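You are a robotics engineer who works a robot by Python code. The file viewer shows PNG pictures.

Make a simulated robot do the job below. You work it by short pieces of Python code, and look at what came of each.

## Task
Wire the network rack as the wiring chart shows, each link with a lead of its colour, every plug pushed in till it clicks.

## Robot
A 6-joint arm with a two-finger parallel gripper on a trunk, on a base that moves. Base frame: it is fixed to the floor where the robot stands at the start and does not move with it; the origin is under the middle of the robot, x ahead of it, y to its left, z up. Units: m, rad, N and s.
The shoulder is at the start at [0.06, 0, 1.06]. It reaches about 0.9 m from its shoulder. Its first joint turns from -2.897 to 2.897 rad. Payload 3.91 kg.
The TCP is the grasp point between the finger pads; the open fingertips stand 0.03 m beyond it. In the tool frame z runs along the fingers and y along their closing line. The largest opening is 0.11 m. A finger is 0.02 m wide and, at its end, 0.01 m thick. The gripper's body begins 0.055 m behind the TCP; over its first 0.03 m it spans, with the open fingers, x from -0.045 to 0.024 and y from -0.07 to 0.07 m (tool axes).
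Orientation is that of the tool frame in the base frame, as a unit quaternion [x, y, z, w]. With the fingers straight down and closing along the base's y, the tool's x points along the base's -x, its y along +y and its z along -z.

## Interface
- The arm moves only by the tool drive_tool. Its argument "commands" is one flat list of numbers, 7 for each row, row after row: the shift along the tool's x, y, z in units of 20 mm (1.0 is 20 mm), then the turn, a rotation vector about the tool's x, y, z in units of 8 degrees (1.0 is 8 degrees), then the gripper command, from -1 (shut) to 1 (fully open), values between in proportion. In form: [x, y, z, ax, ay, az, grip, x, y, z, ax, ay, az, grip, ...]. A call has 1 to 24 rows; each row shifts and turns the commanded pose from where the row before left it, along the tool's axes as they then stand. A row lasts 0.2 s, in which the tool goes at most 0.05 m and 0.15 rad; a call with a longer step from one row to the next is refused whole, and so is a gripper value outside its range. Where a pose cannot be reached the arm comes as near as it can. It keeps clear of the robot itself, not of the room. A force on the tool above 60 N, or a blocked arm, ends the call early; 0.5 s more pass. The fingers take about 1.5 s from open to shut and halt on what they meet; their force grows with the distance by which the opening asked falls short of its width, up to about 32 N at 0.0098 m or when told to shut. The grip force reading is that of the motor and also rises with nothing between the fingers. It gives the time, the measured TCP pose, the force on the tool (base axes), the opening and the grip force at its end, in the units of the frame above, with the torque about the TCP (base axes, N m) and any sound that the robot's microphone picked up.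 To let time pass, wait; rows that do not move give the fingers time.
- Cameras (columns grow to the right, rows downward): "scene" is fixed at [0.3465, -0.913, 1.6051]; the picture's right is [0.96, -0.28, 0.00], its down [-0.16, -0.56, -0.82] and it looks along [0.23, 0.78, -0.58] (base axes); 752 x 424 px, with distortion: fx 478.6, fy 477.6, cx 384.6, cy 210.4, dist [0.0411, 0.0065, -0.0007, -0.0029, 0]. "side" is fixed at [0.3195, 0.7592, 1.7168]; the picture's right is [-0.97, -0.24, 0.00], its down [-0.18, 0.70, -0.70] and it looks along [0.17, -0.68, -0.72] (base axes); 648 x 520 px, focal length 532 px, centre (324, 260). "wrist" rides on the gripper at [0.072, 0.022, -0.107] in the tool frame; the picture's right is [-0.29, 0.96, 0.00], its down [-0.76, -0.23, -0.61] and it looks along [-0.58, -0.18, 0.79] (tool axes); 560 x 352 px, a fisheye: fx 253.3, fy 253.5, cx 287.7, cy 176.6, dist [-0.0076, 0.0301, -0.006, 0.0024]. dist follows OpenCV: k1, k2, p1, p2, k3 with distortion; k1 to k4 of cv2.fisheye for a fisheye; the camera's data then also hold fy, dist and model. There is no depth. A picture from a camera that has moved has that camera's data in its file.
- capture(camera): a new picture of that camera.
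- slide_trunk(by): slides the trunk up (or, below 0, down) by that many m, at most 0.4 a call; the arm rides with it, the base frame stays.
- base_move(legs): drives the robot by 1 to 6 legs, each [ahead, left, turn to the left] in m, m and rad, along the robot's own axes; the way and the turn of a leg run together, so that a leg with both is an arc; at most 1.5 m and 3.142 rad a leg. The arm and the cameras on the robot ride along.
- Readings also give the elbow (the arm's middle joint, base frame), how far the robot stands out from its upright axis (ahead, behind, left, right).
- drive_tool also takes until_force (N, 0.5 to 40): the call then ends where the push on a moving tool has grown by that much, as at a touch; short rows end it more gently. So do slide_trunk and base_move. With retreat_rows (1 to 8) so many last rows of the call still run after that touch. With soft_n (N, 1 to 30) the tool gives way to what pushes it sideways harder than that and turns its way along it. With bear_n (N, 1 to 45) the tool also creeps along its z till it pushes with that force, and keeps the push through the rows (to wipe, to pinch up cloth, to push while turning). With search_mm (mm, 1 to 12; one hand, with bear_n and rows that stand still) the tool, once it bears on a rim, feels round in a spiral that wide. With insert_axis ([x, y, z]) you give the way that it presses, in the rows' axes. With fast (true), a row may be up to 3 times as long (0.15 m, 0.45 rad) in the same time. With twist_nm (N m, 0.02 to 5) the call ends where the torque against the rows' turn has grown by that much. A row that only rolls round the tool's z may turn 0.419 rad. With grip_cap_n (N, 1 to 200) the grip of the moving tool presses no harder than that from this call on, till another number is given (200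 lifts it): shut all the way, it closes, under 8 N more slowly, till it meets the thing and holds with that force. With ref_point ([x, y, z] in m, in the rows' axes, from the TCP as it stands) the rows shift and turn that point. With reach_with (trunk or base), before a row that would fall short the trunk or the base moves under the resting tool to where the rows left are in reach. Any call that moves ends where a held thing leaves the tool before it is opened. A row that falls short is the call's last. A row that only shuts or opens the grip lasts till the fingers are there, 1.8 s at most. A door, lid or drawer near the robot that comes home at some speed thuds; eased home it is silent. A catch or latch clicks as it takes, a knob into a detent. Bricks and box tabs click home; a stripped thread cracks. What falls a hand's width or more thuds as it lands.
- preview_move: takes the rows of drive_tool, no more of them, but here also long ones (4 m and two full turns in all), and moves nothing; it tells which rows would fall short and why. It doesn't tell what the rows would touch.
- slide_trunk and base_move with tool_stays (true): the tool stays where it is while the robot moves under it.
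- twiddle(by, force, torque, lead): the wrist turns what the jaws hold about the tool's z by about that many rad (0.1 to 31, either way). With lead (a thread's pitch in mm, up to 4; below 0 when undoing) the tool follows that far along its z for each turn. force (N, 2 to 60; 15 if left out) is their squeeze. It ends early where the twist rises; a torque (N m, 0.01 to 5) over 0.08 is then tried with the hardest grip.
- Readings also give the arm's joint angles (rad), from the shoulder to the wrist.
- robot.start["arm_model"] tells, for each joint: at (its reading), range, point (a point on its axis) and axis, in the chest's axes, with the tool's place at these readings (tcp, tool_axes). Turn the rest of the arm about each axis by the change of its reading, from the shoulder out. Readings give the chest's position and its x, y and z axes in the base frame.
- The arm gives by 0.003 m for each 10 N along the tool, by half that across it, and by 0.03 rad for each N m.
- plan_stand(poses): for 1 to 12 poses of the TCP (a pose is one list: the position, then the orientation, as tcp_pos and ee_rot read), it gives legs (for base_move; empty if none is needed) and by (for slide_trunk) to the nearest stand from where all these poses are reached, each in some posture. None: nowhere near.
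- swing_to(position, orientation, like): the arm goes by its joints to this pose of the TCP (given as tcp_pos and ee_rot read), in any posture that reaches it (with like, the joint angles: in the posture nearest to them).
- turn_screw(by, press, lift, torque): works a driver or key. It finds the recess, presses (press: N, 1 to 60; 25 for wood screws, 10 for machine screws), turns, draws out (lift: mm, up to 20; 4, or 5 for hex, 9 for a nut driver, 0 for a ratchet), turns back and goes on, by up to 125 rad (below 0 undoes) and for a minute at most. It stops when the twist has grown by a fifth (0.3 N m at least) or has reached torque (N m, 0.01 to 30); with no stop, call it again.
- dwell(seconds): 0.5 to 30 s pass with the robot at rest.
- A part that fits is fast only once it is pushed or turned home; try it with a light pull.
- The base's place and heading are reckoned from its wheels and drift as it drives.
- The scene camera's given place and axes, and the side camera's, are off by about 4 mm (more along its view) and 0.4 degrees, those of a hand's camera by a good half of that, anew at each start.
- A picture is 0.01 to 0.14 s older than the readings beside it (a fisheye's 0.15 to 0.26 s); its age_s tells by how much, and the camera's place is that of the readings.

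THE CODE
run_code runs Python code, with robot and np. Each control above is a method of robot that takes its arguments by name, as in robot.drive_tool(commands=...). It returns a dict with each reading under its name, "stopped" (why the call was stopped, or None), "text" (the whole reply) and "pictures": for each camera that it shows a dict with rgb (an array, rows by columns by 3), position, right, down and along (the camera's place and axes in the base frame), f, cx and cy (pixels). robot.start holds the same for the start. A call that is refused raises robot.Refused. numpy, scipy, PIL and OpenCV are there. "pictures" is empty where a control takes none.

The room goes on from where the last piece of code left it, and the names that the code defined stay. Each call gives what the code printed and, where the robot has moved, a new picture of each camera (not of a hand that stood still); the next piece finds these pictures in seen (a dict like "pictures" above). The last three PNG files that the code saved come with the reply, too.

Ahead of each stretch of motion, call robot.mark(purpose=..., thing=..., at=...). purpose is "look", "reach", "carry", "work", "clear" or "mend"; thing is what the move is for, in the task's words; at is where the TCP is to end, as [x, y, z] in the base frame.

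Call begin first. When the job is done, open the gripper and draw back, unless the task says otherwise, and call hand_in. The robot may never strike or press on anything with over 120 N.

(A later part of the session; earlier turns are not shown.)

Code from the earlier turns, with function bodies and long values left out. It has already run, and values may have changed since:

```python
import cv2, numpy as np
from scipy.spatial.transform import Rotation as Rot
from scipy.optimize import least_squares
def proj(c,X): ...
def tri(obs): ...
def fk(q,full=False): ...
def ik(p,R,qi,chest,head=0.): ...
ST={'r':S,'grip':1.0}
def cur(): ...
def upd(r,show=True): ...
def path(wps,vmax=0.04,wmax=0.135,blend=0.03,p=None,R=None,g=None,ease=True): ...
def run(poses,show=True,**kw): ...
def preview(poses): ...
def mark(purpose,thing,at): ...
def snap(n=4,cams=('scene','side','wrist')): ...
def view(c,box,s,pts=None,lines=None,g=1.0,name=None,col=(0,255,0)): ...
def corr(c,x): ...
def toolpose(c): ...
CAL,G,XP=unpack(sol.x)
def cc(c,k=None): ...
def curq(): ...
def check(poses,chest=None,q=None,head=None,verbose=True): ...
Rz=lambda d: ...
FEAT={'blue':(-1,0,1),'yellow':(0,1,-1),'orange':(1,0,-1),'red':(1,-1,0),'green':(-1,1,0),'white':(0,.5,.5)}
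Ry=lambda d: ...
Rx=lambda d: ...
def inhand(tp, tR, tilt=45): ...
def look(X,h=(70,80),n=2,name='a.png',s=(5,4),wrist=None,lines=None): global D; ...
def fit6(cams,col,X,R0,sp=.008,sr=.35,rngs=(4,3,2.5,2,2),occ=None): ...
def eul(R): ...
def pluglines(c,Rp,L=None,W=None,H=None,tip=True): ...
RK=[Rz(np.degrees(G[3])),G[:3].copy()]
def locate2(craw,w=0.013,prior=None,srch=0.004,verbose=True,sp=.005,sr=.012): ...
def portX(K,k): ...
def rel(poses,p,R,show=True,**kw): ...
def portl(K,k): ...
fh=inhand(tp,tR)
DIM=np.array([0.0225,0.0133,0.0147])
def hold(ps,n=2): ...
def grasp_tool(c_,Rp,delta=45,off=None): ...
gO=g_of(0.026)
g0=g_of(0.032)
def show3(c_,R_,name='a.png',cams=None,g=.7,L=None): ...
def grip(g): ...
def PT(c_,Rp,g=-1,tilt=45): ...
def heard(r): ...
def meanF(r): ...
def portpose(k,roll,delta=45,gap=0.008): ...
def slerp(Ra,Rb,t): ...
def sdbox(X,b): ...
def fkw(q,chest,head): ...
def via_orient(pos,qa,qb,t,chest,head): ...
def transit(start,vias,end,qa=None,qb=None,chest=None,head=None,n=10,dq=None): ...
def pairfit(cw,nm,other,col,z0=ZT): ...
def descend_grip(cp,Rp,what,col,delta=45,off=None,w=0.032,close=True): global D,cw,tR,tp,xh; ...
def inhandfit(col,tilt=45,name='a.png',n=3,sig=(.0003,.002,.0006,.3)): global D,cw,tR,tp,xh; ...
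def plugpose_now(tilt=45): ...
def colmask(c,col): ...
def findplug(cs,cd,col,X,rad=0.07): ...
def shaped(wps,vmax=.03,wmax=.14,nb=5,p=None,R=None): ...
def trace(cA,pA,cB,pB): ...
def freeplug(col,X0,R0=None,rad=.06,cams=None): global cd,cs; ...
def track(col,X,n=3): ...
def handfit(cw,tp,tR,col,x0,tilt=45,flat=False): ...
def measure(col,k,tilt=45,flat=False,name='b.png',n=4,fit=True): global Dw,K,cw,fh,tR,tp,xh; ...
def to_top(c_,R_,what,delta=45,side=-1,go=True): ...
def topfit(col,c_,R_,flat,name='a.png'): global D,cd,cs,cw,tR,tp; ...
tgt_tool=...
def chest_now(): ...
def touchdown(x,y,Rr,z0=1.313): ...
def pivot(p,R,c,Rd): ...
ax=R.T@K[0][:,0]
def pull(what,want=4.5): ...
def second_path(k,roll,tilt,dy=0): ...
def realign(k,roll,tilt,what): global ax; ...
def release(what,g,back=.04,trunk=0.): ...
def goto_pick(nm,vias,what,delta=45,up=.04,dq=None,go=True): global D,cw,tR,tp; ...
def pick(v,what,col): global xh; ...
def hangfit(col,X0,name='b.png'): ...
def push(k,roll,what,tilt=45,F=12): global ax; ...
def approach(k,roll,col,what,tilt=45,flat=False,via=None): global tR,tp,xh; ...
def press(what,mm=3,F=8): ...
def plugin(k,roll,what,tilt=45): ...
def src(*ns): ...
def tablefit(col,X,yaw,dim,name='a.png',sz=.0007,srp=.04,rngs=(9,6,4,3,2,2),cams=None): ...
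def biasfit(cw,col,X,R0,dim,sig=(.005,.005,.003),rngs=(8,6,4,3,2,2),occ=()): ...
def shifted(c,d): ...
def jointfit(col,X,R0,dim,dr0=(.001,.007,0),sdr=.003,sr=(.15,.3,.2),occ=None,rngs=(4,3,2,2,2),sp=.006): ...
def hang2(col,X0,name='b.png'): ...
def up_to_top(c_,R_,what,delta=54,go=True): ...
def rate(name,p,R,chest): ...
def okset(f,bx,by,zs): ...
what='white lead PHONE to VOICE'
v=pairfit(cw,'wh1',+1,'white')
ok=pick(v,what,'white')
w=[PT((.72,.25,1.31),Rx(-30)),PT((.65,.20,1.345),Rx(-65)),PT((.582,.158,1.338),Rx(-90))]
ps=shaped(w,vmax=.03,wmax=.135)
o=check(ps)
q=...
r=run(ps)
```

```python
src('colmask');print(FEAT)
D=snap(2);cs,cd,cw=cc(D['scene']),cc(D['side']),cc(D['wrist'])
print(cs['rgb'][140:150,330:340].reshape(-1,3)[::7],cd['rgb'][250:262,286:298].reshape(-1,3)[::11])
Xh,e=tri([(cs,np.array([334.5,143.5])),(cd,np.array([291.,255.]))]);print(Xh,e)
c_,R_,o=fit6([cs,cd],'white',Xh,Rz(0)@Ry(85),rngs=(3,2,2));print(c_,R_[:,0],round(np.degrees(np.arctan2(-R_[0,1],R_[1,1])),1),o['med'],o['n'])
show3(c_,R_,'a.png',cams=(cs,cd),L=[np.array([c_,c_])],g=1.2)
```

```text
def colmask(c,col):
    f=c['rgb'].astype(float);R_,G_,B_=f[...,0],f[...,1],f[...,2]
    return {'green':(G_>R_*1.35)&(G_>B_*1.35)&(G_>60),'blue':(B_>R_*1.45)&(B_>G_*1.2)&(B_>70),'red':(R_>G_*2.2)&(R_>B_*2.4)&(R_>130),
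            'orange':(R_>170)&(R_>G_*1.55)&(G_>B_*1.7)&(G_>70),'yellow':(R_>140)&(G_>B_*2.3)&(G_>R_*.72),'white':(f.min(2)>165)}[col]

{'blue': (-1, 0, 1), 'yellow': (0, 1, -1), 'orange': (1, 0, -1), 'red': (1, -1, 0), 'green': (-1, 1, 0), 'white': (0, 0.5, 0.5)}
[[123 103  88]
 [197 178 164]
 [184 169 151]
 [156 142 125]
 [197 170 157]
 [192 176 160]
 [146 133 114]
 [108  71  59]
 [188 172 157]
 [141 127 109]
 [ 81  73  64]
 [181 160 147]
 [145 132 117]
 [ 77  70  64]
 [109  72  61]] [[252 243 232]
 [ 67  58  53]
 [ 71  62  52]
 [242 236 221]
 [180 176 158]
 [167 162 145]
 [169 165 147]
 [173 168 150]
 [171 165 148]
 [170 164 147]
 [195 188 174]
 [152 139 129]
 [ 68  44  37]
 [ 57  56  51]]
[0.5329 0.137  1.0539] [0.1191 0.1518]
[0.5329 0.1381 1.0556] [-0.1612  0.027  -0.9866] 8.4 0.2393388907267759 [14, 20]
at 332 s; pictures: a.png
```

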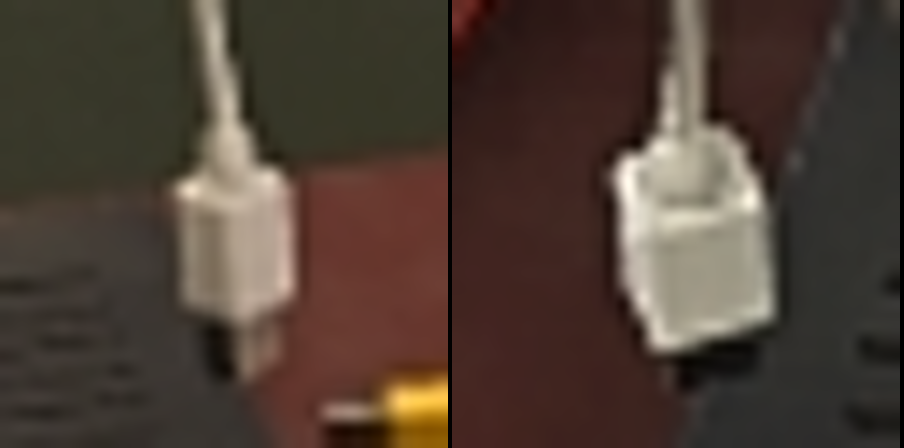

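```python
_cm=colmask
def colmask(c,col):
    if col=='white':
        f=c['rgb'].astype(float);return (f.min(2)>125)&(f.max(2)<f.min(2)*1.33)
    return _cm(c,col)
c0,R0=plugpose_now();print(c0);y=c0[1];Rr=Rx(-90)
w=[PT((.580,y,1.313),Rr),PT((.562,y,1.265),Rr),PT((.52,y,1.19),Rr),PT((.455,y+.002,1.125),Rr),PT((.408,y+.003,1.075),Rr),PT((.398,y+.002,1.012),Rr)]
ps=path([w[0]],vmax=.008,ease=False)+path(w[1:],vmax=.026,wmax=.13,blend=.02,p=w[0][0],R=w[0][1],ease=True);check(ps);preview(ps);print(len(ps))
mark('carry',what,w[-1][0]);r=run(hold(ps,3))
look(np.array([.45,.14,1.02]),h=(60,55),s=(5,4))
K=locate2(D['wrist'],w=.0128,prior=RK,srch=.012,sp=.01,sr=.02)
print(K[1]-RK[1],eul(K[0]),eul(RK[0]))
```

```text
[0.5825 0.1636 1.3356]
{'n': 18, 'err': np.float64(0.0), 'elbx': np.float64(0.123), 'step': array([0.04, 0.07, 0.07, 0.05, 0.03, 0.08]), 'marg': array([1.65, 1.35, 0.74, 1.3 , 0.18, 1.9 ]), 'q': array([-1.21,  0.71,  1.91, -1.18,  1.78,  1.1 ]), 'minq5': np.float64(1.52), 'clr': {}}
18 every row is in reach
18
t 336.4 p [0.3751 0.189  1.0121] F [0.2, 0.2, -0.8] w 0.0127 gf 32.5 q [-1.211, 0.709, 0.0, 1.916, -1.18, 1.784, 1.098] | stop: None ['mean force: [-0.03, -0.05, 0.2]', "joints allow a turn about the tool's z of: [1.92, -4.014]"]
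boxes (241, 104, 361, 214) (261, 209, 411, 346) second starts at 604
patches 12 shift [-0.0015  0.0044  0.    ] rot [ 0.     -0.0003  0.0178] med px 0.1
[-0.0038  0.0043  0.    ] [ 1.7 -0.   0. ] [0.7 0.  0. ]
at 336 s; pictures: scene, wrist, side, a.png
```

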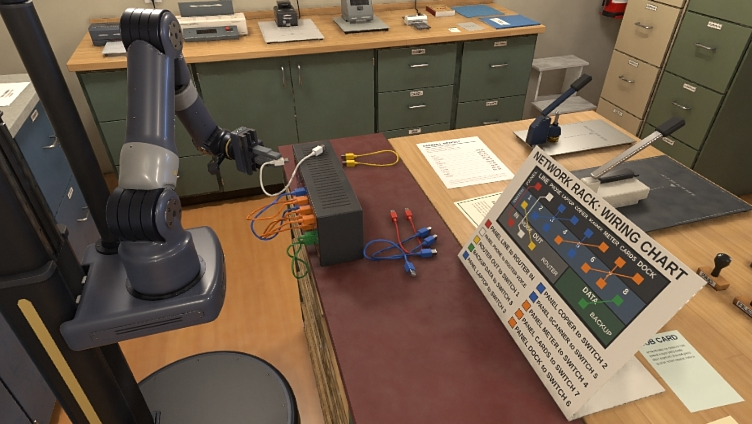

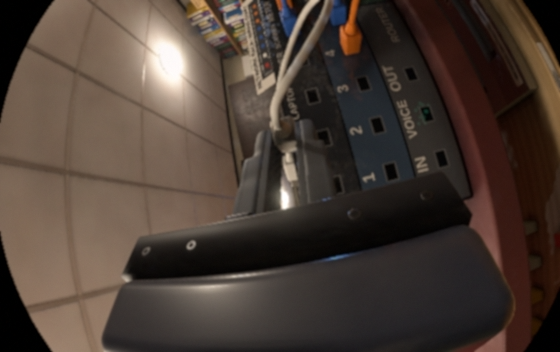

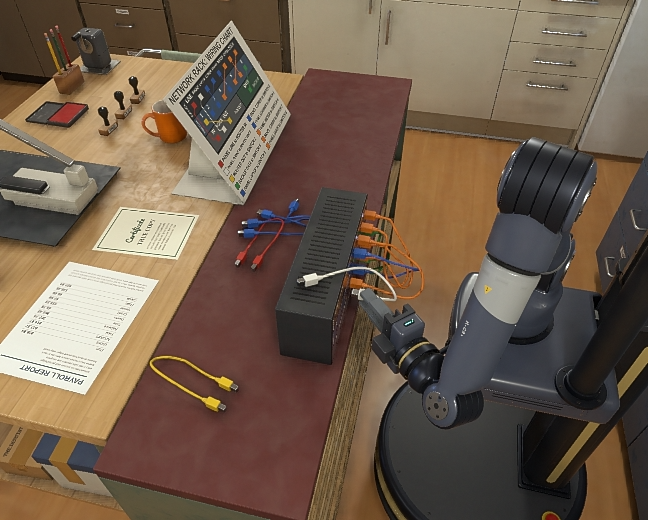

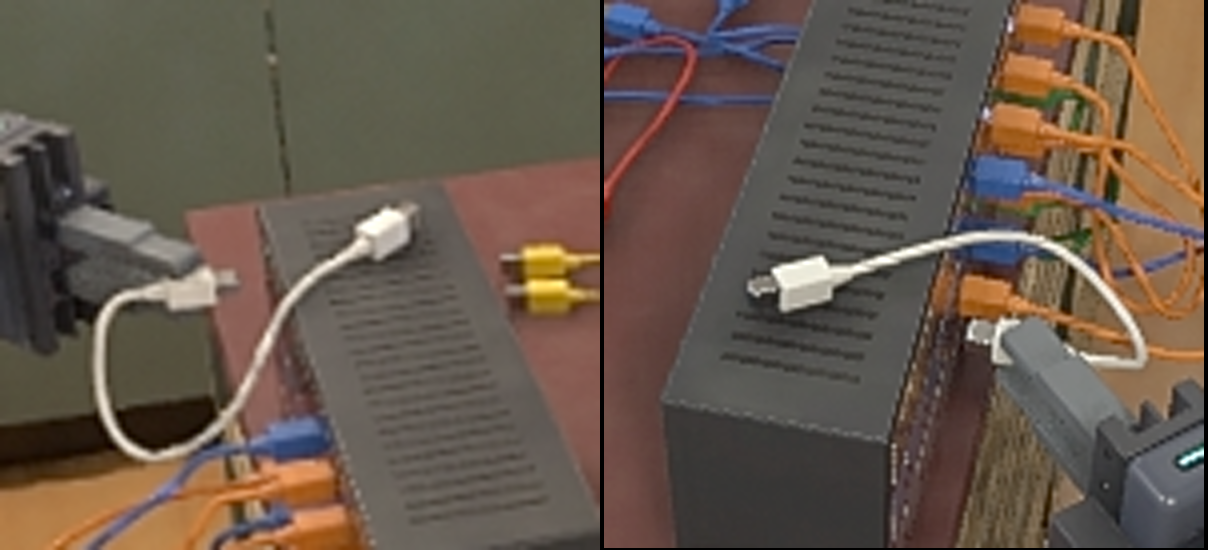

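```python
RK0=(RK[0].copy(),RK[1].copy());DR=[np.eye(3),np.zeros(3)]
def setdrift(K):
    global RK
    a=np.radians(eul(K[0])[0]-eul(RK0[0])[0]);Rd=Rot.from_euler('z',a).as_matrix();t=portX(K,(1,2))-Rd@portX(RK0,(1,2));t[2]=0
    DR[0],DR[1]=Rd,t;RK=(Rd@RK0[0],Rd@RK0[1]+t);print('drift',round(np.degrees(a),2),RK[1]-RK0[1])
def cc(c,k=None):
    if k is None: k={'fisheye':'wrist','radial':'scene'}.get(c.get('model'),'side')
    c2=corr(c,CAL[k])
    if k!='wrist':
        c2['position']=DR[0]@c2['position']+DR[1]
        for n in('right','down','along'):c2[n]=DR[0]@c2[n]
    return c2
setdrift(K);K=locate2(D['wrist'],w=.0128)
what1='white lead PHONE to VOICE, plug into PHONE'
e=approach((0,1),-90,'white',what1,45,False,via=np.array([-.005,0,.005]))
```

```text
drift 1.0 [-0.0038  0.0043  0.    ]
patches 12 shift [0. 0. 0.] rot [ 0.0001 -0.0003  0.0009] med px 0.1
xh [-0.     -0.0028 -0.0002  0.    ] edge bias px 1.1 13
t 337.9 p [0.3847 0.1842 0.9902] F [-0.3, 0.6, -0.3] w 0.0127 gf 31.8 q [-1.189, 0.764, 0.0, 1.934, -1.218, 1.737, 1.157] | stop: None ['mean force: [-0.02, 0.07, -0.3]', "joints allow a turn about the tool's z of: [1.745, -4.014]"]
F [-0.02  0.07 -0.3 ]
patches 9 shift [ 0.0023 -0.0009 -0.    ] rot [ 0.0028  0.0015 -0.0046] med px 0.07
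xh [-0.     -0.0029 -0.0005  0.    ] edge bias px 0.9 18
tip-port [-0.0077  0.0008  0.0007] [  0.3  -0.1 -90.1]
at 338 s; pictures: scene, wrist, side, b.png
```

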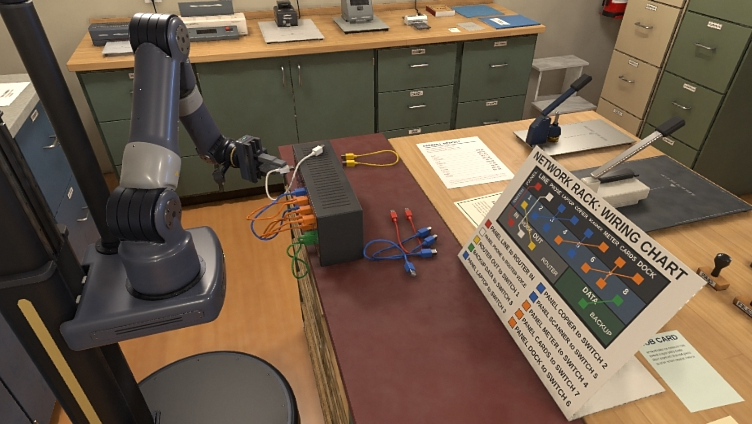

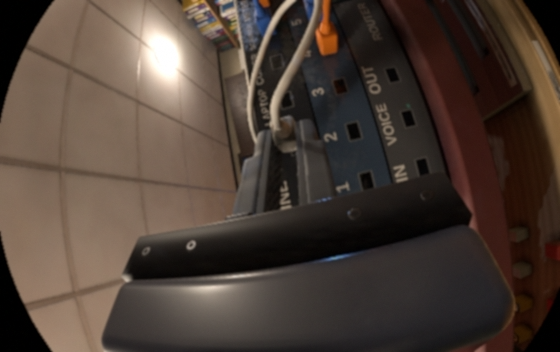

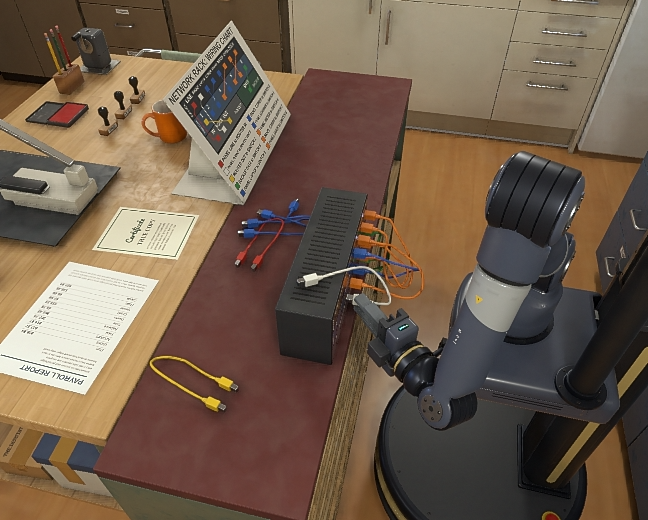

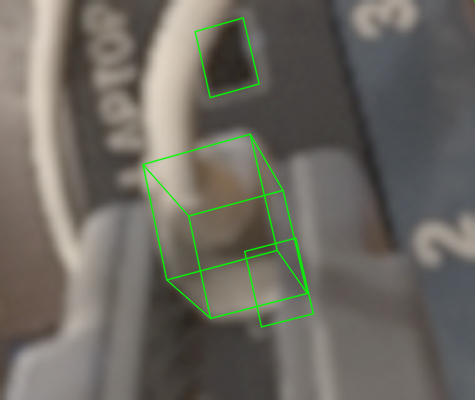

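```python
xh=np.array([0,-.0026,-.0003,0.])
ok=plugin((0,1),-90,what1);print(ok)
D=snap(4);cs,cd=cc(D['scene']),cc(D['side'])
cf,Rf=freeplug('white',(.495,.165,1.03));show3(cf,Rf,'c.png',cams=(cs,cd),L=[np.array([cf,cf])],g=1.2);show3(cf,Rf,'a.png',cams=(cs,cd),g=1.2)
```

```text
t 340.5 p [0.4056 0.1836 0.9898] F [-4.4, 0.2, 2.1] w 0.0127 gf 32.2 q [-1.131, 0.78, 0.0, 1.904, -1.271, 1.723, 1.136] | stop: stopped in row 9: the force on the tool changed by as much as was asked; the commanded pose now lies on the row's line, as far along as the tool got ["joints allow a turn about the tool's z of: [1.745, -4.014]", 'heard: snap', "stopped in row 9: the force on the tool changed by as much as was asked; the commanded pose now lies on the row's line, as far along as the tool got"]
short of home 0.0023 [-0.02, -0.08, -0.07]
pull 0.0037 F [ 3.14 -0.39  2.2 ] moved [-0.0002 -0.0003  0.0001] [] None
True
free plug [0.4892 0.167  1.0283] [36.2 -3.6 -3.2] 0.06 [13, 20]
at 342 s; pictures: scene, wrist, side, c.png, a.png
```

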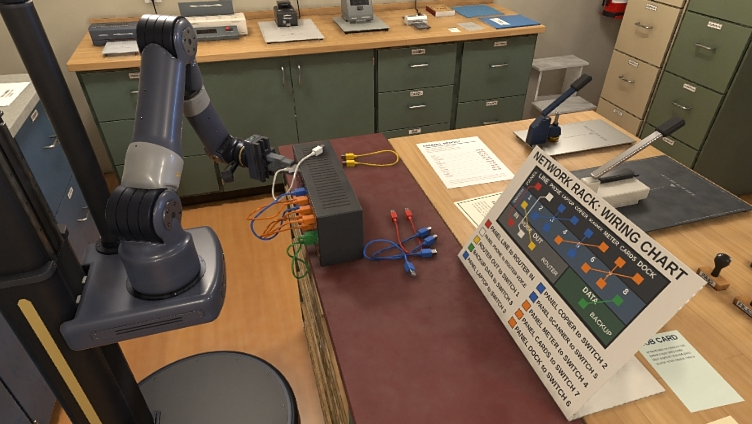

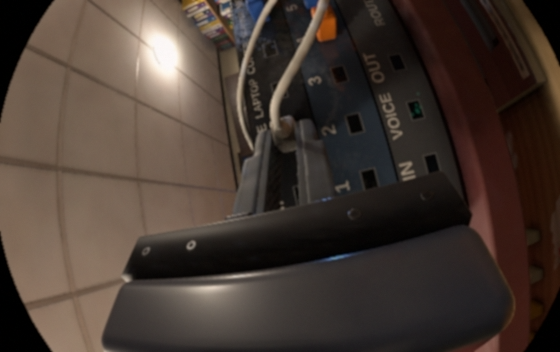

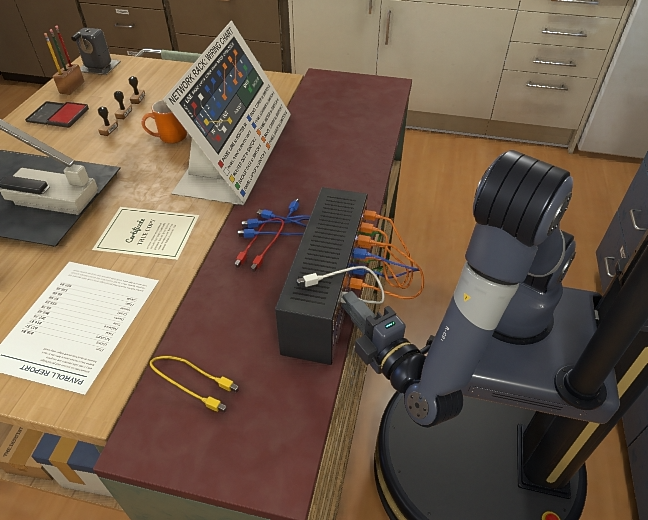

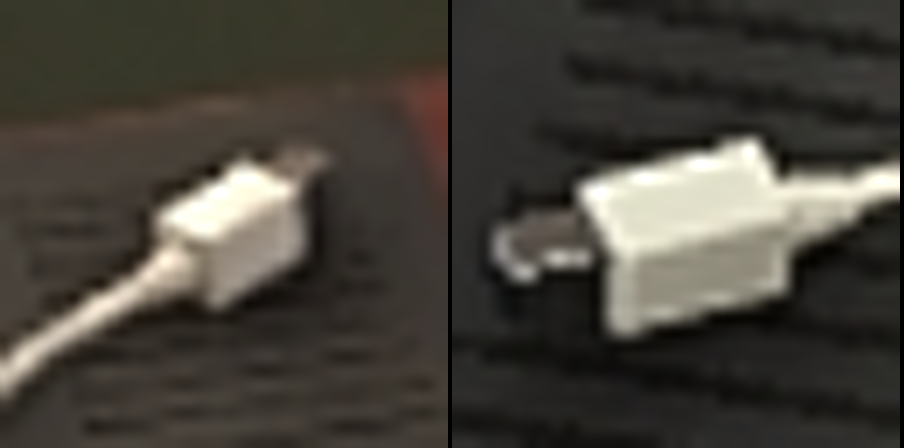

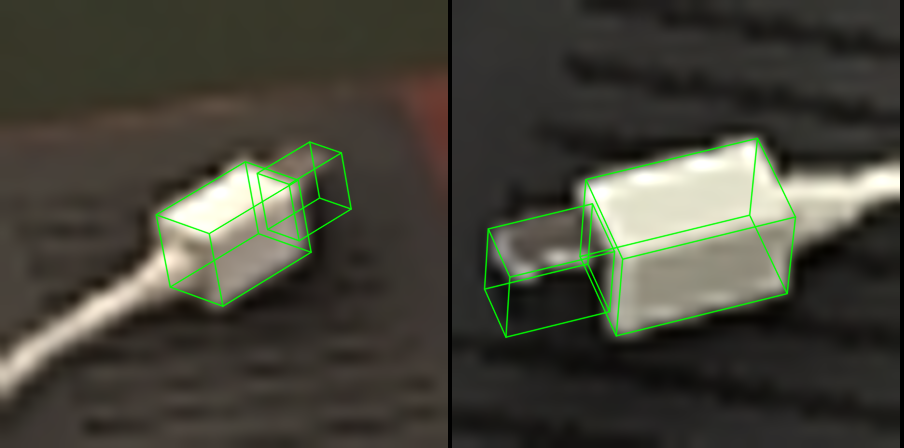

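```python
cf=np.array([.4892,.167,1.027]);Rf=Rz(36)@Ry(-3)
ps=to_top(cf,Rf,what,45,+1,go=False);preview(ps)
pg,Rg=grasp_tool(cf,Rf,45);o=check(ps+[(pg,Rg,g0)])
ch=ST['r']['chest position']
print(rate('SW1-',*portpose((1,0),-90,45),ch),rate('SW1u',*portpose((1,0),0,35),ch),rate('VOICE',*portpose((2,1),0,35),ch))
for z in(.9,.96):print(z,rate('SW1-',*portpose((1,0),-90,45),[ch[0],ch[1],z]),rate('SW1u',*portpose((1,0),0,35),[ch[0],ch[1],z]),rate('VOICE',*portpose((2,1),0,35),[ch[0],ch[1],z]))
```

```text
{'n': 15, 'err': np.float64(0.0), 'elbx': np.float64(-0.014), 'step': array([0.17, 0.12, 0.03, 0.58, 0.15, 0.59]), 'marg': array([1.62, 1.27, 0.59, 1.64, 0.26, 1.87]), 'q': array([-0.24, -0.08,  2.06,  0.67,  0.45, -0.88]), 'minq5': np.float64(0.32), 'clr': {('rack', 'fing'): (0.019, 0)}}
15 every row is in reach
{'n': 16, 'err': np.float64(0.0), 'elbx': np.float64(-0.014), 'step': array([0.17, 0.12, 0.05, 0.58, 0.15, 0.59]), 'marg': array([1.62, 1.27, 0.54, 1.64, 0.26, 1.87]), 'q': array([-0.25,  0.01,  2.11,  0.91,  0.34, -1.14]), 'minq5': np.float64(0.24), 'clr': {('rack', 'fing'): (0.004, 15)}}
SW1-(1.81,1.74,e0.15) SW1u(2.33,0.80,e0.09) VOICE(2.45,0.83,e0.13)
0.9 SW1-(1.82,1.85,e0.12) SW1u(2.15,0.91,e0.03) VOICE(2.31,0.77,e0.02)
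0.96 SW1-(1.83,1.79,e0.13) SW1u(2.26,0.83,e0.05) VOICE(2.40,0.74,e0.06)
at 342 s; pictures: scene, wrist, side
```

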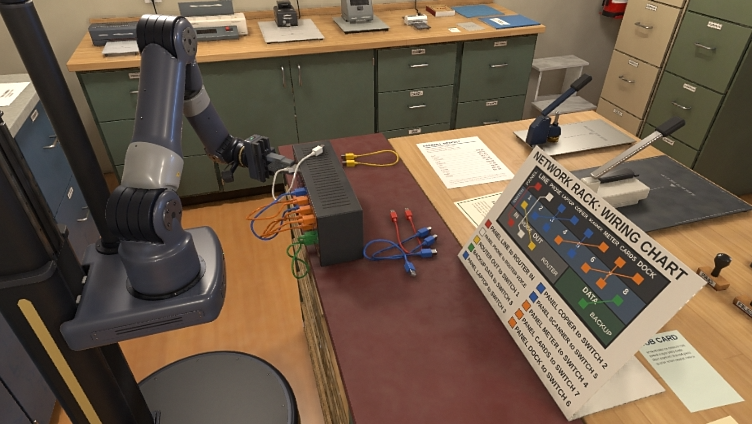

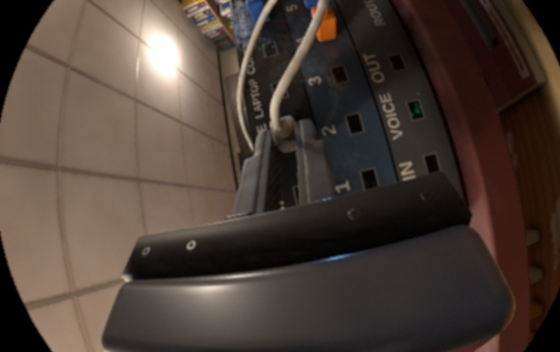

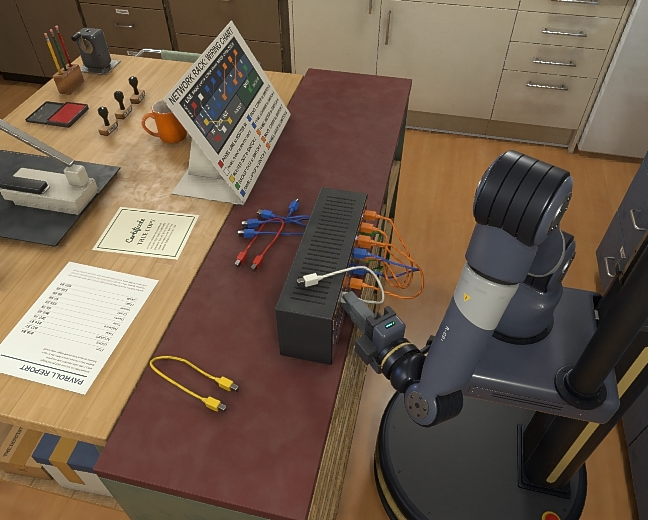

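```python
DL=53;TL=90-DL
p,R=cur();pg,Rg=grasp_tool(cf,Rf,DL,np.zeros(3));pre=pg+[0,0,.035]-Rf[:,0]*.008
st=(p-R[:,2]*.035,R,gO);qa=ik(st[0],R,curq(),*chest_now())[0]
wps=transit(st,[(.385,st[0][1],1.05),(.42,.18,1.095)],(pre,Rg,g0),qa=qa)
ps=path(wps,g=gO,vmax=.03,wmax=.135,blend=.015);o=check(ps);preview(ps);print(check([(pg,Rg,g0)],q=o['Q'][-1],verbose=False)['q'])
if o['err']<1e-3 and o['step'].max()<.4 and o['elbx']>-.022 and min(v[0] for v in o['clr'].values())>.012:
    mark('clear',what1,st[0]);grip(gO)
    mark('reach',what+', second plug',pg);r=run(hold(ps,3))
    c2,R2=topfit('white',cf,Rf,False)
    u=proj(cw,c2)[0];view(cw,(u[0]-25,u[1]-28,u[0]+25,u[1]+32),9,g=1.,name='b.png')
```

```text
{'n': 18, 'err': np.float64(0.0), 'elbx': np.float64(0.005), 'step': array([0.11, 0.08, 0.05, 0.18, 0.13, 0.19]), 'marg': array([1.64, 1.27, 0.68, 1.63, 0.26, 1.86]), 'q': array([-0.27, -0.05,  1.97,  0.4 ,  0.59, -0.61]), 'minq5': np.float64(0.49), 'clr': {('rack', 'fing'): (0.017, 0)}}
18 every row is in reach
[-0.28  0.03  2.02  0.48  0.47 -0.7 ]
t 342.7 p [0.4062 0.1849 0.9904] F [-0.2, 0.3, -0.5] w 0.0255 gf 0.1 q [-1.134, 0.773, 0.0, 1.913, -1.276, 1.717, 1.136] | stop: None ['mean force: [0.21, -0.15, -0.44]', "joints allow a turn about the tool's z of: [1.745, -4.014]"]
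t 346.9 p [0.4656 0.1493 1.083 ] F [0.3, -0.2, -0.5] w 0.0315 gf 0.0 q [-0.264, -0.049, 0.0, 1.972, 0.405, 0.588, -0.604] | stop: None ['mean force: [0.14, 0.14, 0.07]', "joints allow a turn about the tool's z of: [3.491, -2.269]"]
top fit [0.4921 0.1675 1.0284] [32.2  4.1  1. ] shift [0.0029 0.0005 0.0014] 0.26 [40, 9, 20]
at 347 s; pictures: scene, wrist, side, a.png, b.png
```

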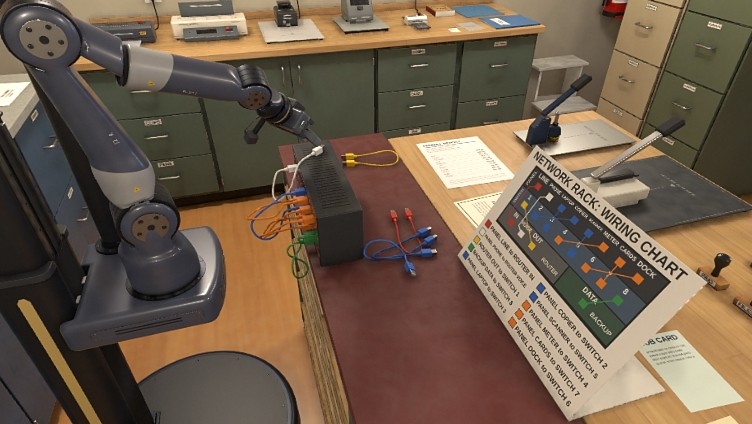

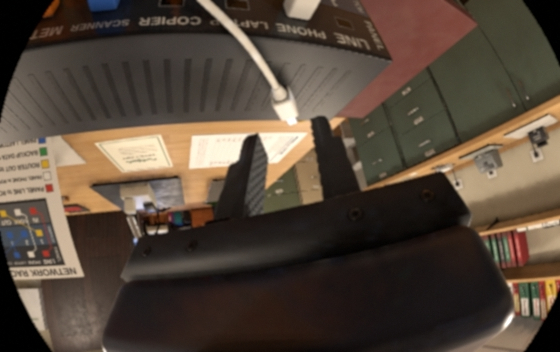

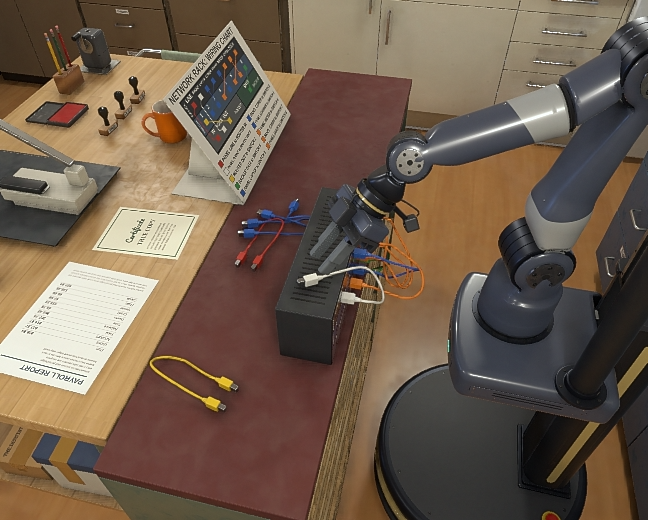

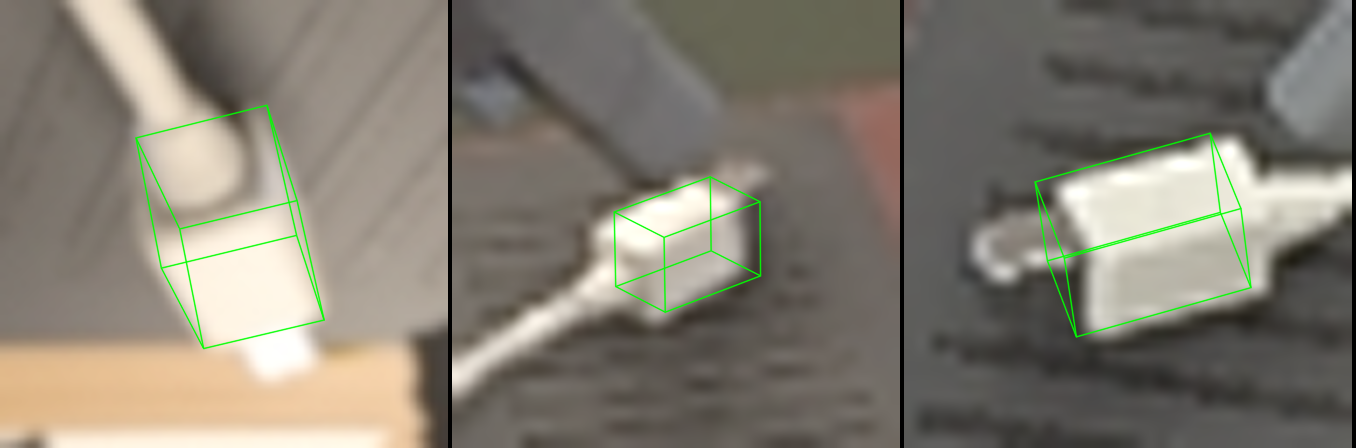

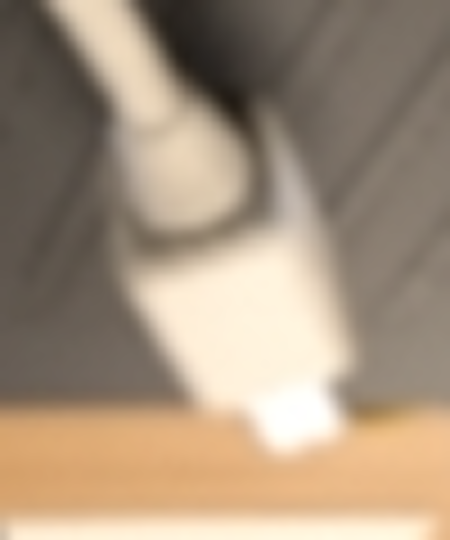

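```python
u=proj(cw,c2)[0];u0=np.array([int(u[0]-25),int(u[1]-28)])
pts=np.array([(132,278),(293,228),(201,412),(353,372),(263,103),(113,142)],float);uv=(pts+.5)/9-.5+u0
loc=np.array([(-1,-1,1),(-1,1,1),(1,-1,1),(1,1,1),(-1,1,-1),(-1,-1,-1)])*.5*DIM
def pnp(cw,uv,loc,c0,R0,sp=(.003,.003,.001),sr=(.06,.06,.06),sig=.5):
    def f(v): return np.r_[((proj(cw,loc@(R0@Rot.from_rotvec(v[3:]).as_matrix()).T+c0+v[:3])-uv)/sig).ravel(),v[:3]/sp,v[3:]/sr]
    s=least_squares(f,np.zeros(6),x_scale=[.001]*3+[.03]*3);c_,R_=c0+s.x[:3],R0@Rot.from_rotvec(s.x[3:]).as_matrix();print('pnp',c_,eul(R_),(s.fun[:-6]*sig).round(1));return c_,R_
c3,R3=pnp(cw,uv,loc,cf,Rf)
show3(c3,R3,'a.png',L=pluglines(c3,R3,*DIM),g=1.1)
```

```text
pnp [0.4963 0.1694 1.0253] [34.9 -5.   0.5] [-0.2  0.4  0.4  0.8  0.3  0.6  0.1  0.6  0.2 -1.5 -0.8 -0.7]
at 347 s; pictures: a.png
```

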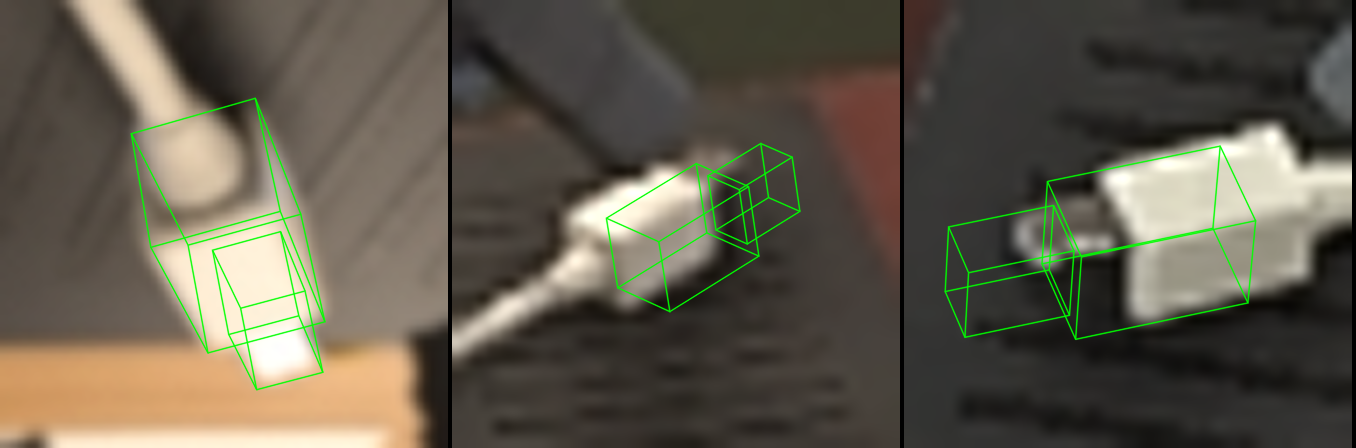

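```python
d=c3-cw['position'];c4=cw['position']+d*((1.0275-cw['position'][2])/d[2]);print(c4)
Rp=Rz(35)@Ry(-3.5);what2='white lead PHONE to VOICE, plug for VOICE'
r=descend_grip(c4,Rp,what2,'white',delta=DL,off=np.array([0,0,.001]))
D=snap(4);cs,cd,cw=cc(D['scene']),cc(D['side']),cc(D['wrist']);tp,tR=toolpose(D['wrist'])
xh=handfit(cw,tp,tR,'white',xh,TL,False);c_,R_=inhand(tp,tR,TL)(xh);show3(c_,R_,'a.png',L=pluglines(c_,R_,*DIM),g=.9)
```

```text
[0.493  0.1677 1.0275]
{('rack', 'fing'): (0.005, 3)} 0.0
t 348.0 p [0.4756 0.1578 1.0505] F [-0.4, -1.1, 0.0] w 0.0315 gf 0.0 q [-0.293, 0.037, 0.0, 2.012, 0.454, 0.452, -0.649] | stop: None ["joints allow a turn about the tool's z of: [3.665, -2.269]"]
t 348.8 p [0.4754 0.1574 1.0503] F [1.0, -0.8, 0.6] w 0.013 gf 32.1 q [-0.293, 0.037, 0.0, 2.014, 0.454, 0.452, -0.649] | stop: None ['mean force: [-0.05, 0.25, 0.08]', "joints allow a turn about the tool's z of: [3.665, -2.269]"]
xh [-0.     -0.0006 -0.0002  0.    ] edge bias px 0.09 4
at 349 s; pictures: scene, wrist, side, a.png
```

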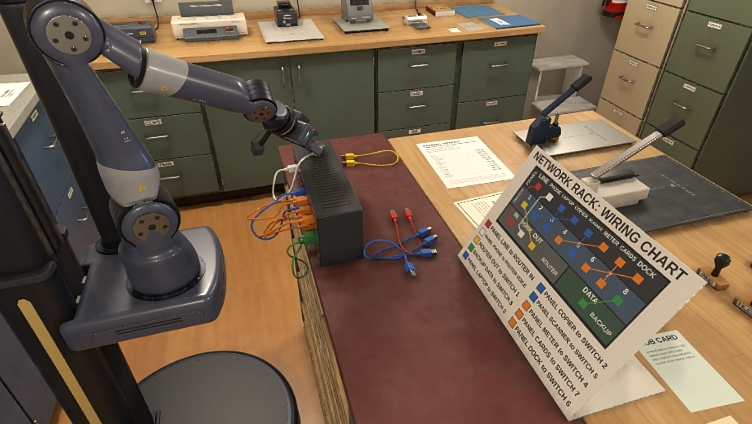

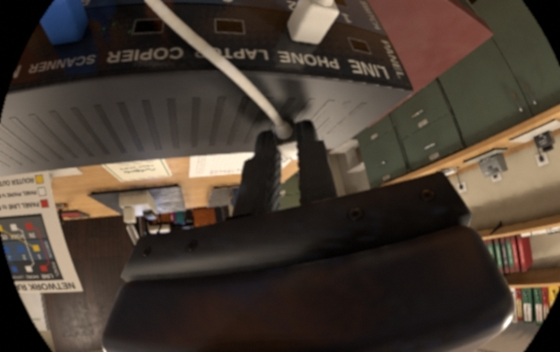

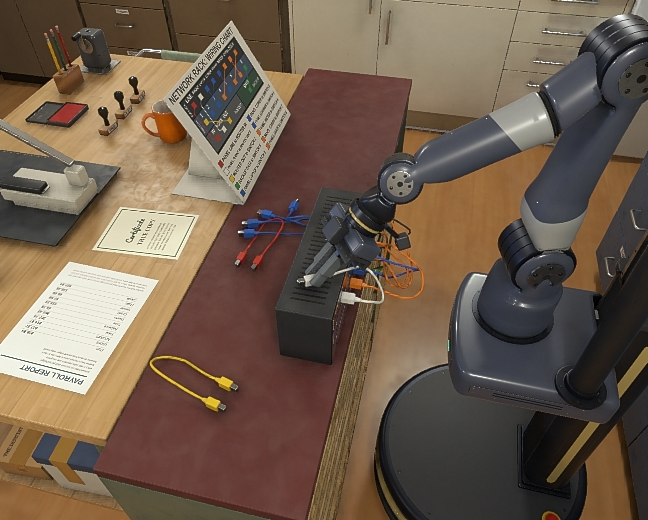

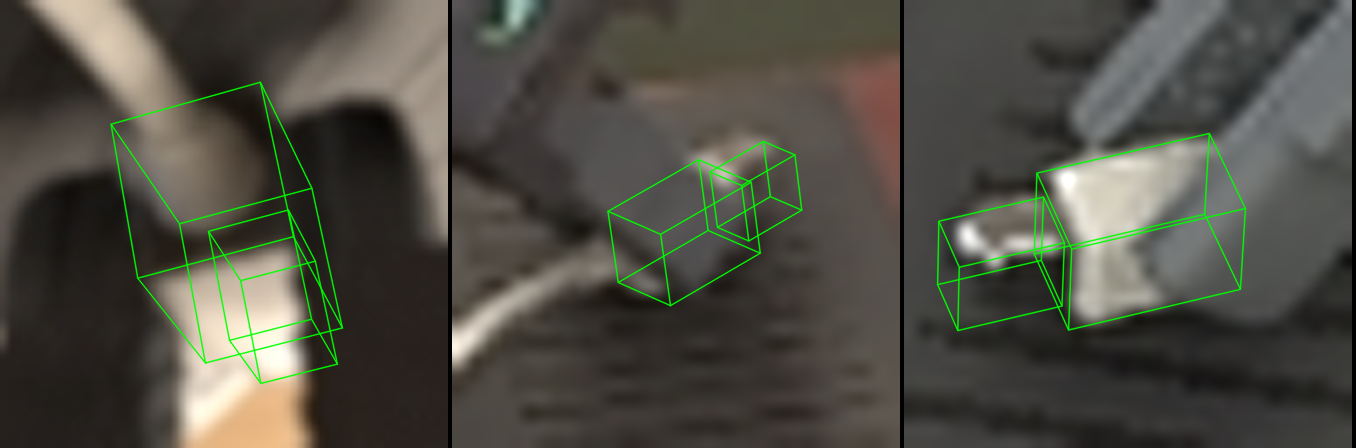

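```python
xh=np.array([0,-.0006,-.0002,0.]);c0,R0=plugpose_now(TL);X=portX(RK,(1,0));fin=(*tgt_tool(RK,(1,0),0.008,-90,xh,TL),-1)
s0=PT(c0+[-.006,-.002,.02],R0@Ry(4),tilt=TL);qa=ik(s0[0],s0[1],curq(),*chest_now())[0]
e0=PT((X[0]-.042,X[1]+.003,X[2]+.022),Rz(1.7)@Rx(-85),tilt=TL)
wps=transit(s0,[(.425,.175,1.08),(.385,.21,1.045)],e0,qa=qa)+[fin]
ps=path(wps,vmax=.026,wmax=.135,blend=.012);o=check(ps);preview(ps)
print(np.array([inhand(p_,R_,TL)(xh)[0] for p_,R_,g_ in ps]).round(3))
```

```text
{'n': 17, 'err': np.float64(0.0), 'elbx': np.float64(0.026), 'step': array([0.11, 0.11, 0.04, 0.17, 0.15, 0.2 ]), 'marg': array([1.65, 1.1 , 0.68, 1.77, 0.2 , 1.85]), 'q': array([-1.19,  0.96,  1.7 , -1.09,  1.81,  1.15]), 'minq5': np.float64(0.45), 'clr': {('rack', 'fing'): (0.017, 0)}}
17 every row is in reach
[[0.487 0.167 1.039]
 [0.468 0.172 1.049]
 [0.446 0.177 1.051]
 [0.43  0.182 1.047]
 [0.42  0.186 1.039]
 [0.411 0.19  1.032]
 [0.404 0.193 1.026]
 [0.398 0.196 1.021]
 [0.396 0.196 1.015]
 [0.395 0.195 1.008]
 [0.396 0.194 1.002]
 [0.396 0.194 0.997]
 [0.396 0.195 0.992]
 [0.396 0.196 0.987]
 [0.396 0.199 0.976]
 [0.4   0.199 0.955]
 [0.404 0.198 0.945]]
at 349 s; pictures: scene, wrist, side
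```

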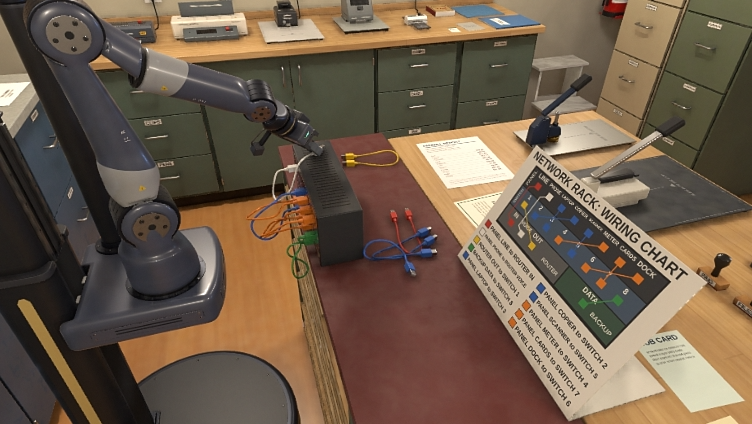

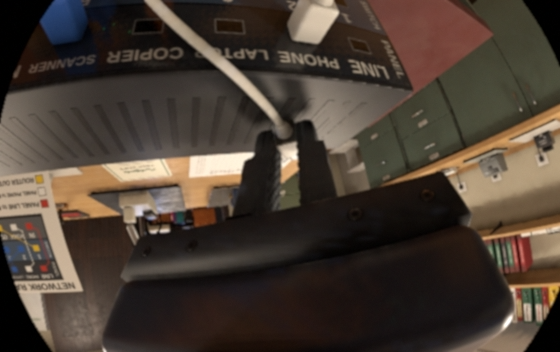

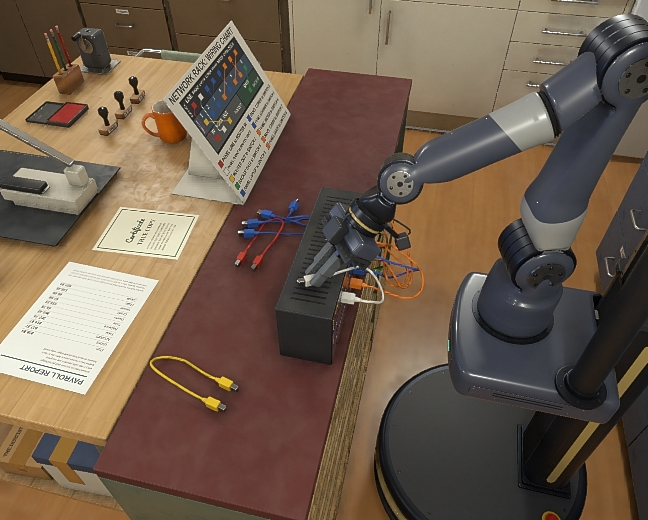

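```python
mark('carry',what2+' (to regrip it upright in switch port 1)',fin[0]);r=run(hold(ps,3));print(meanF(r))
measure('white',(1,0),TL,False,fit=False)
c_,R_=fh(xh);D=snap(3);cs,cd=cc(D['scene']),cc(D['side']);show3(c_,R_,'a.png',L=pluglines(c_,R_,*DIM)+[portl(K,(1,0))],g=.9)
print(handfit(cw,tp,tR,'white',xh,TL,False))
```

```text
t 352.9 p [0.3881 0.2239 0.9425] F [0.4, -0.7, -0.4] w 0.0129 gf 32.1 q [-1.189, 0.963, 0.0, 1.7, -1.094, 1.801, 1.154] | stop: None ['mean force: [-0.09, 0.28, -0.25]', "joints allow a turn about the tool's z of: [1.745, -4.014]"]
[-0.09  0.28 -0.25]
patches 9 shift [ 0.002  -0.0008  0.001 ] rot [ 0.0045  0.0059 -0.0034] med px 0.12
tip-port [-0.0083  0.0026 -0.0039] [  0.3  -0.4 -89.9]
xh [ 0.     -0.0005 -0.0002  0.    ] edge bias px 0.68 10
[ 0.     -0.0005 -0.0002  0.    ]
at 353 s; pictures: scene, wrist, side, b.png, a.png
```

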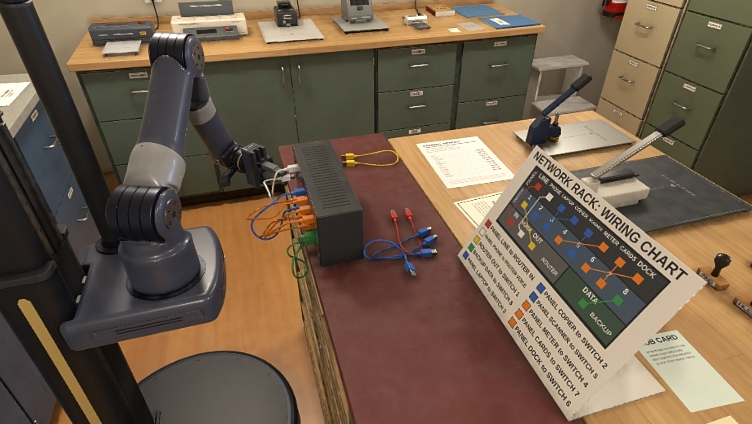

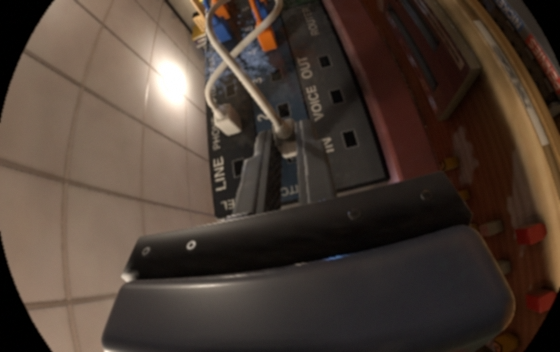

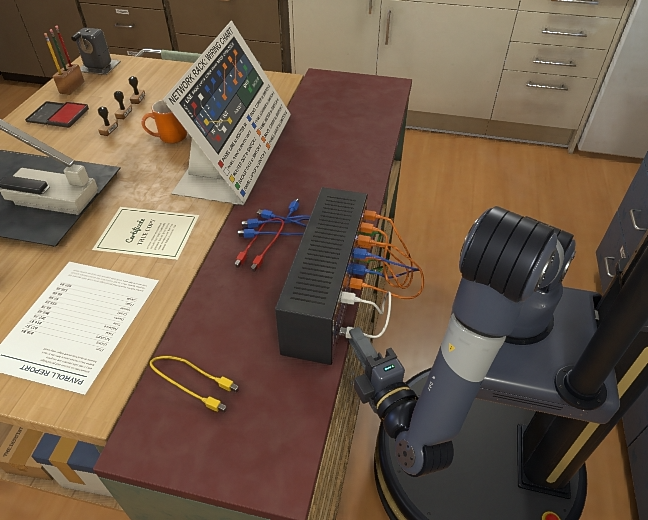

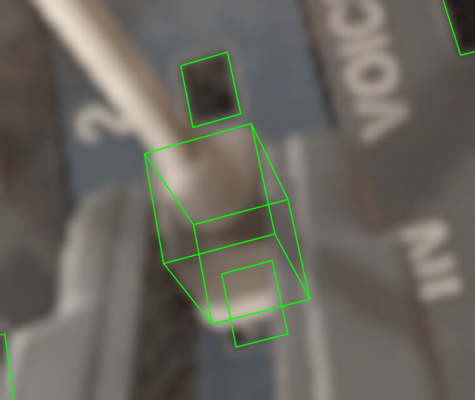

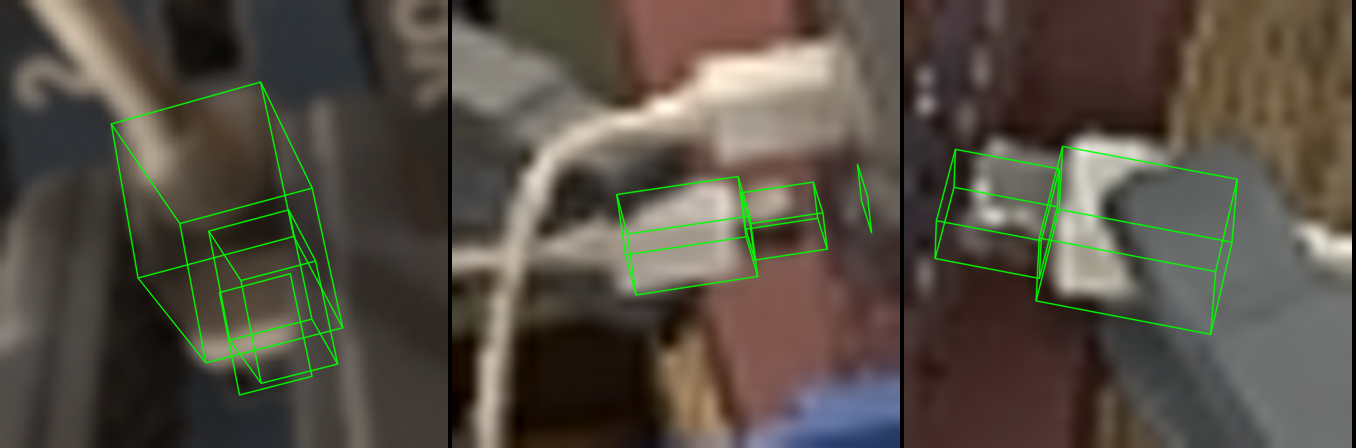

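```python
def halfin(k,roll,tilt,what,depth=-.007):
    global ax
    gs=[.0075,.007,.007,.004,.0015,-.001,-.003,-.0045,-.0055,(-.0055+depth)/2,depth]
    ps=[(*tgt_tool(K,k,g_,roll,xh,tilt),-1) for g_ in gs];ax=ps[0][1].T@K[0][:,0]
    mark('carry',what,ps[-1][0]);r=rel(hold(ps,2),tp,tR,until_force=2.5);print('short of aim',(ps[-1][0]-cur()[0])@K[0],meanF(r),heard(r));return r
r=halfin((1,0),-90,TL,what2+' (rest it halfway in switch port 1 to regrip)')
measure('white',(1,0),TL,False,fit=False)
c_,R_=fh(xh);D=snap(3);cs,cd=cc(D['scene']),cc(D['side']);show3(c_,R_,'a.png',L=[portl(K,(1,0))],g=.9)
```

```text
t 354.9 p [0.3929 0.2226 0.9482] F [-1.1, 0.2, -0.5] w 0.0129 gf 32.0 q [-1.171, 0.949, 0.0, 1.696, -1.107, 1.805, 1.134] | stop: stopped in row 7: the force on the tool changed by as much as was asked; the commanded pose now lies on the row's line, as far along as the tool got ["joints allow a turn about the tool's z of: [1.745, -4.014]", "stopped in row 7: the force on the tool changed by as much as was asked; the commanded pose now lies on the row's line, as far along as the tool got"]
short of aim [ 0.0101 -0.0012 -0.001 ] [-1.1  0.2 -0.5] []
patches 9 shift [ 0.0014 -0.0004 -0.0014] rot [ 0.0025  0.0047 -0.0049] med px 0.07
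tip-port [-0.0021  0.0001  0.0024] [ -0.1  -0.3 -89.9]
at 355 s; pictures: scene, wrist, side, b.png, a.png
```

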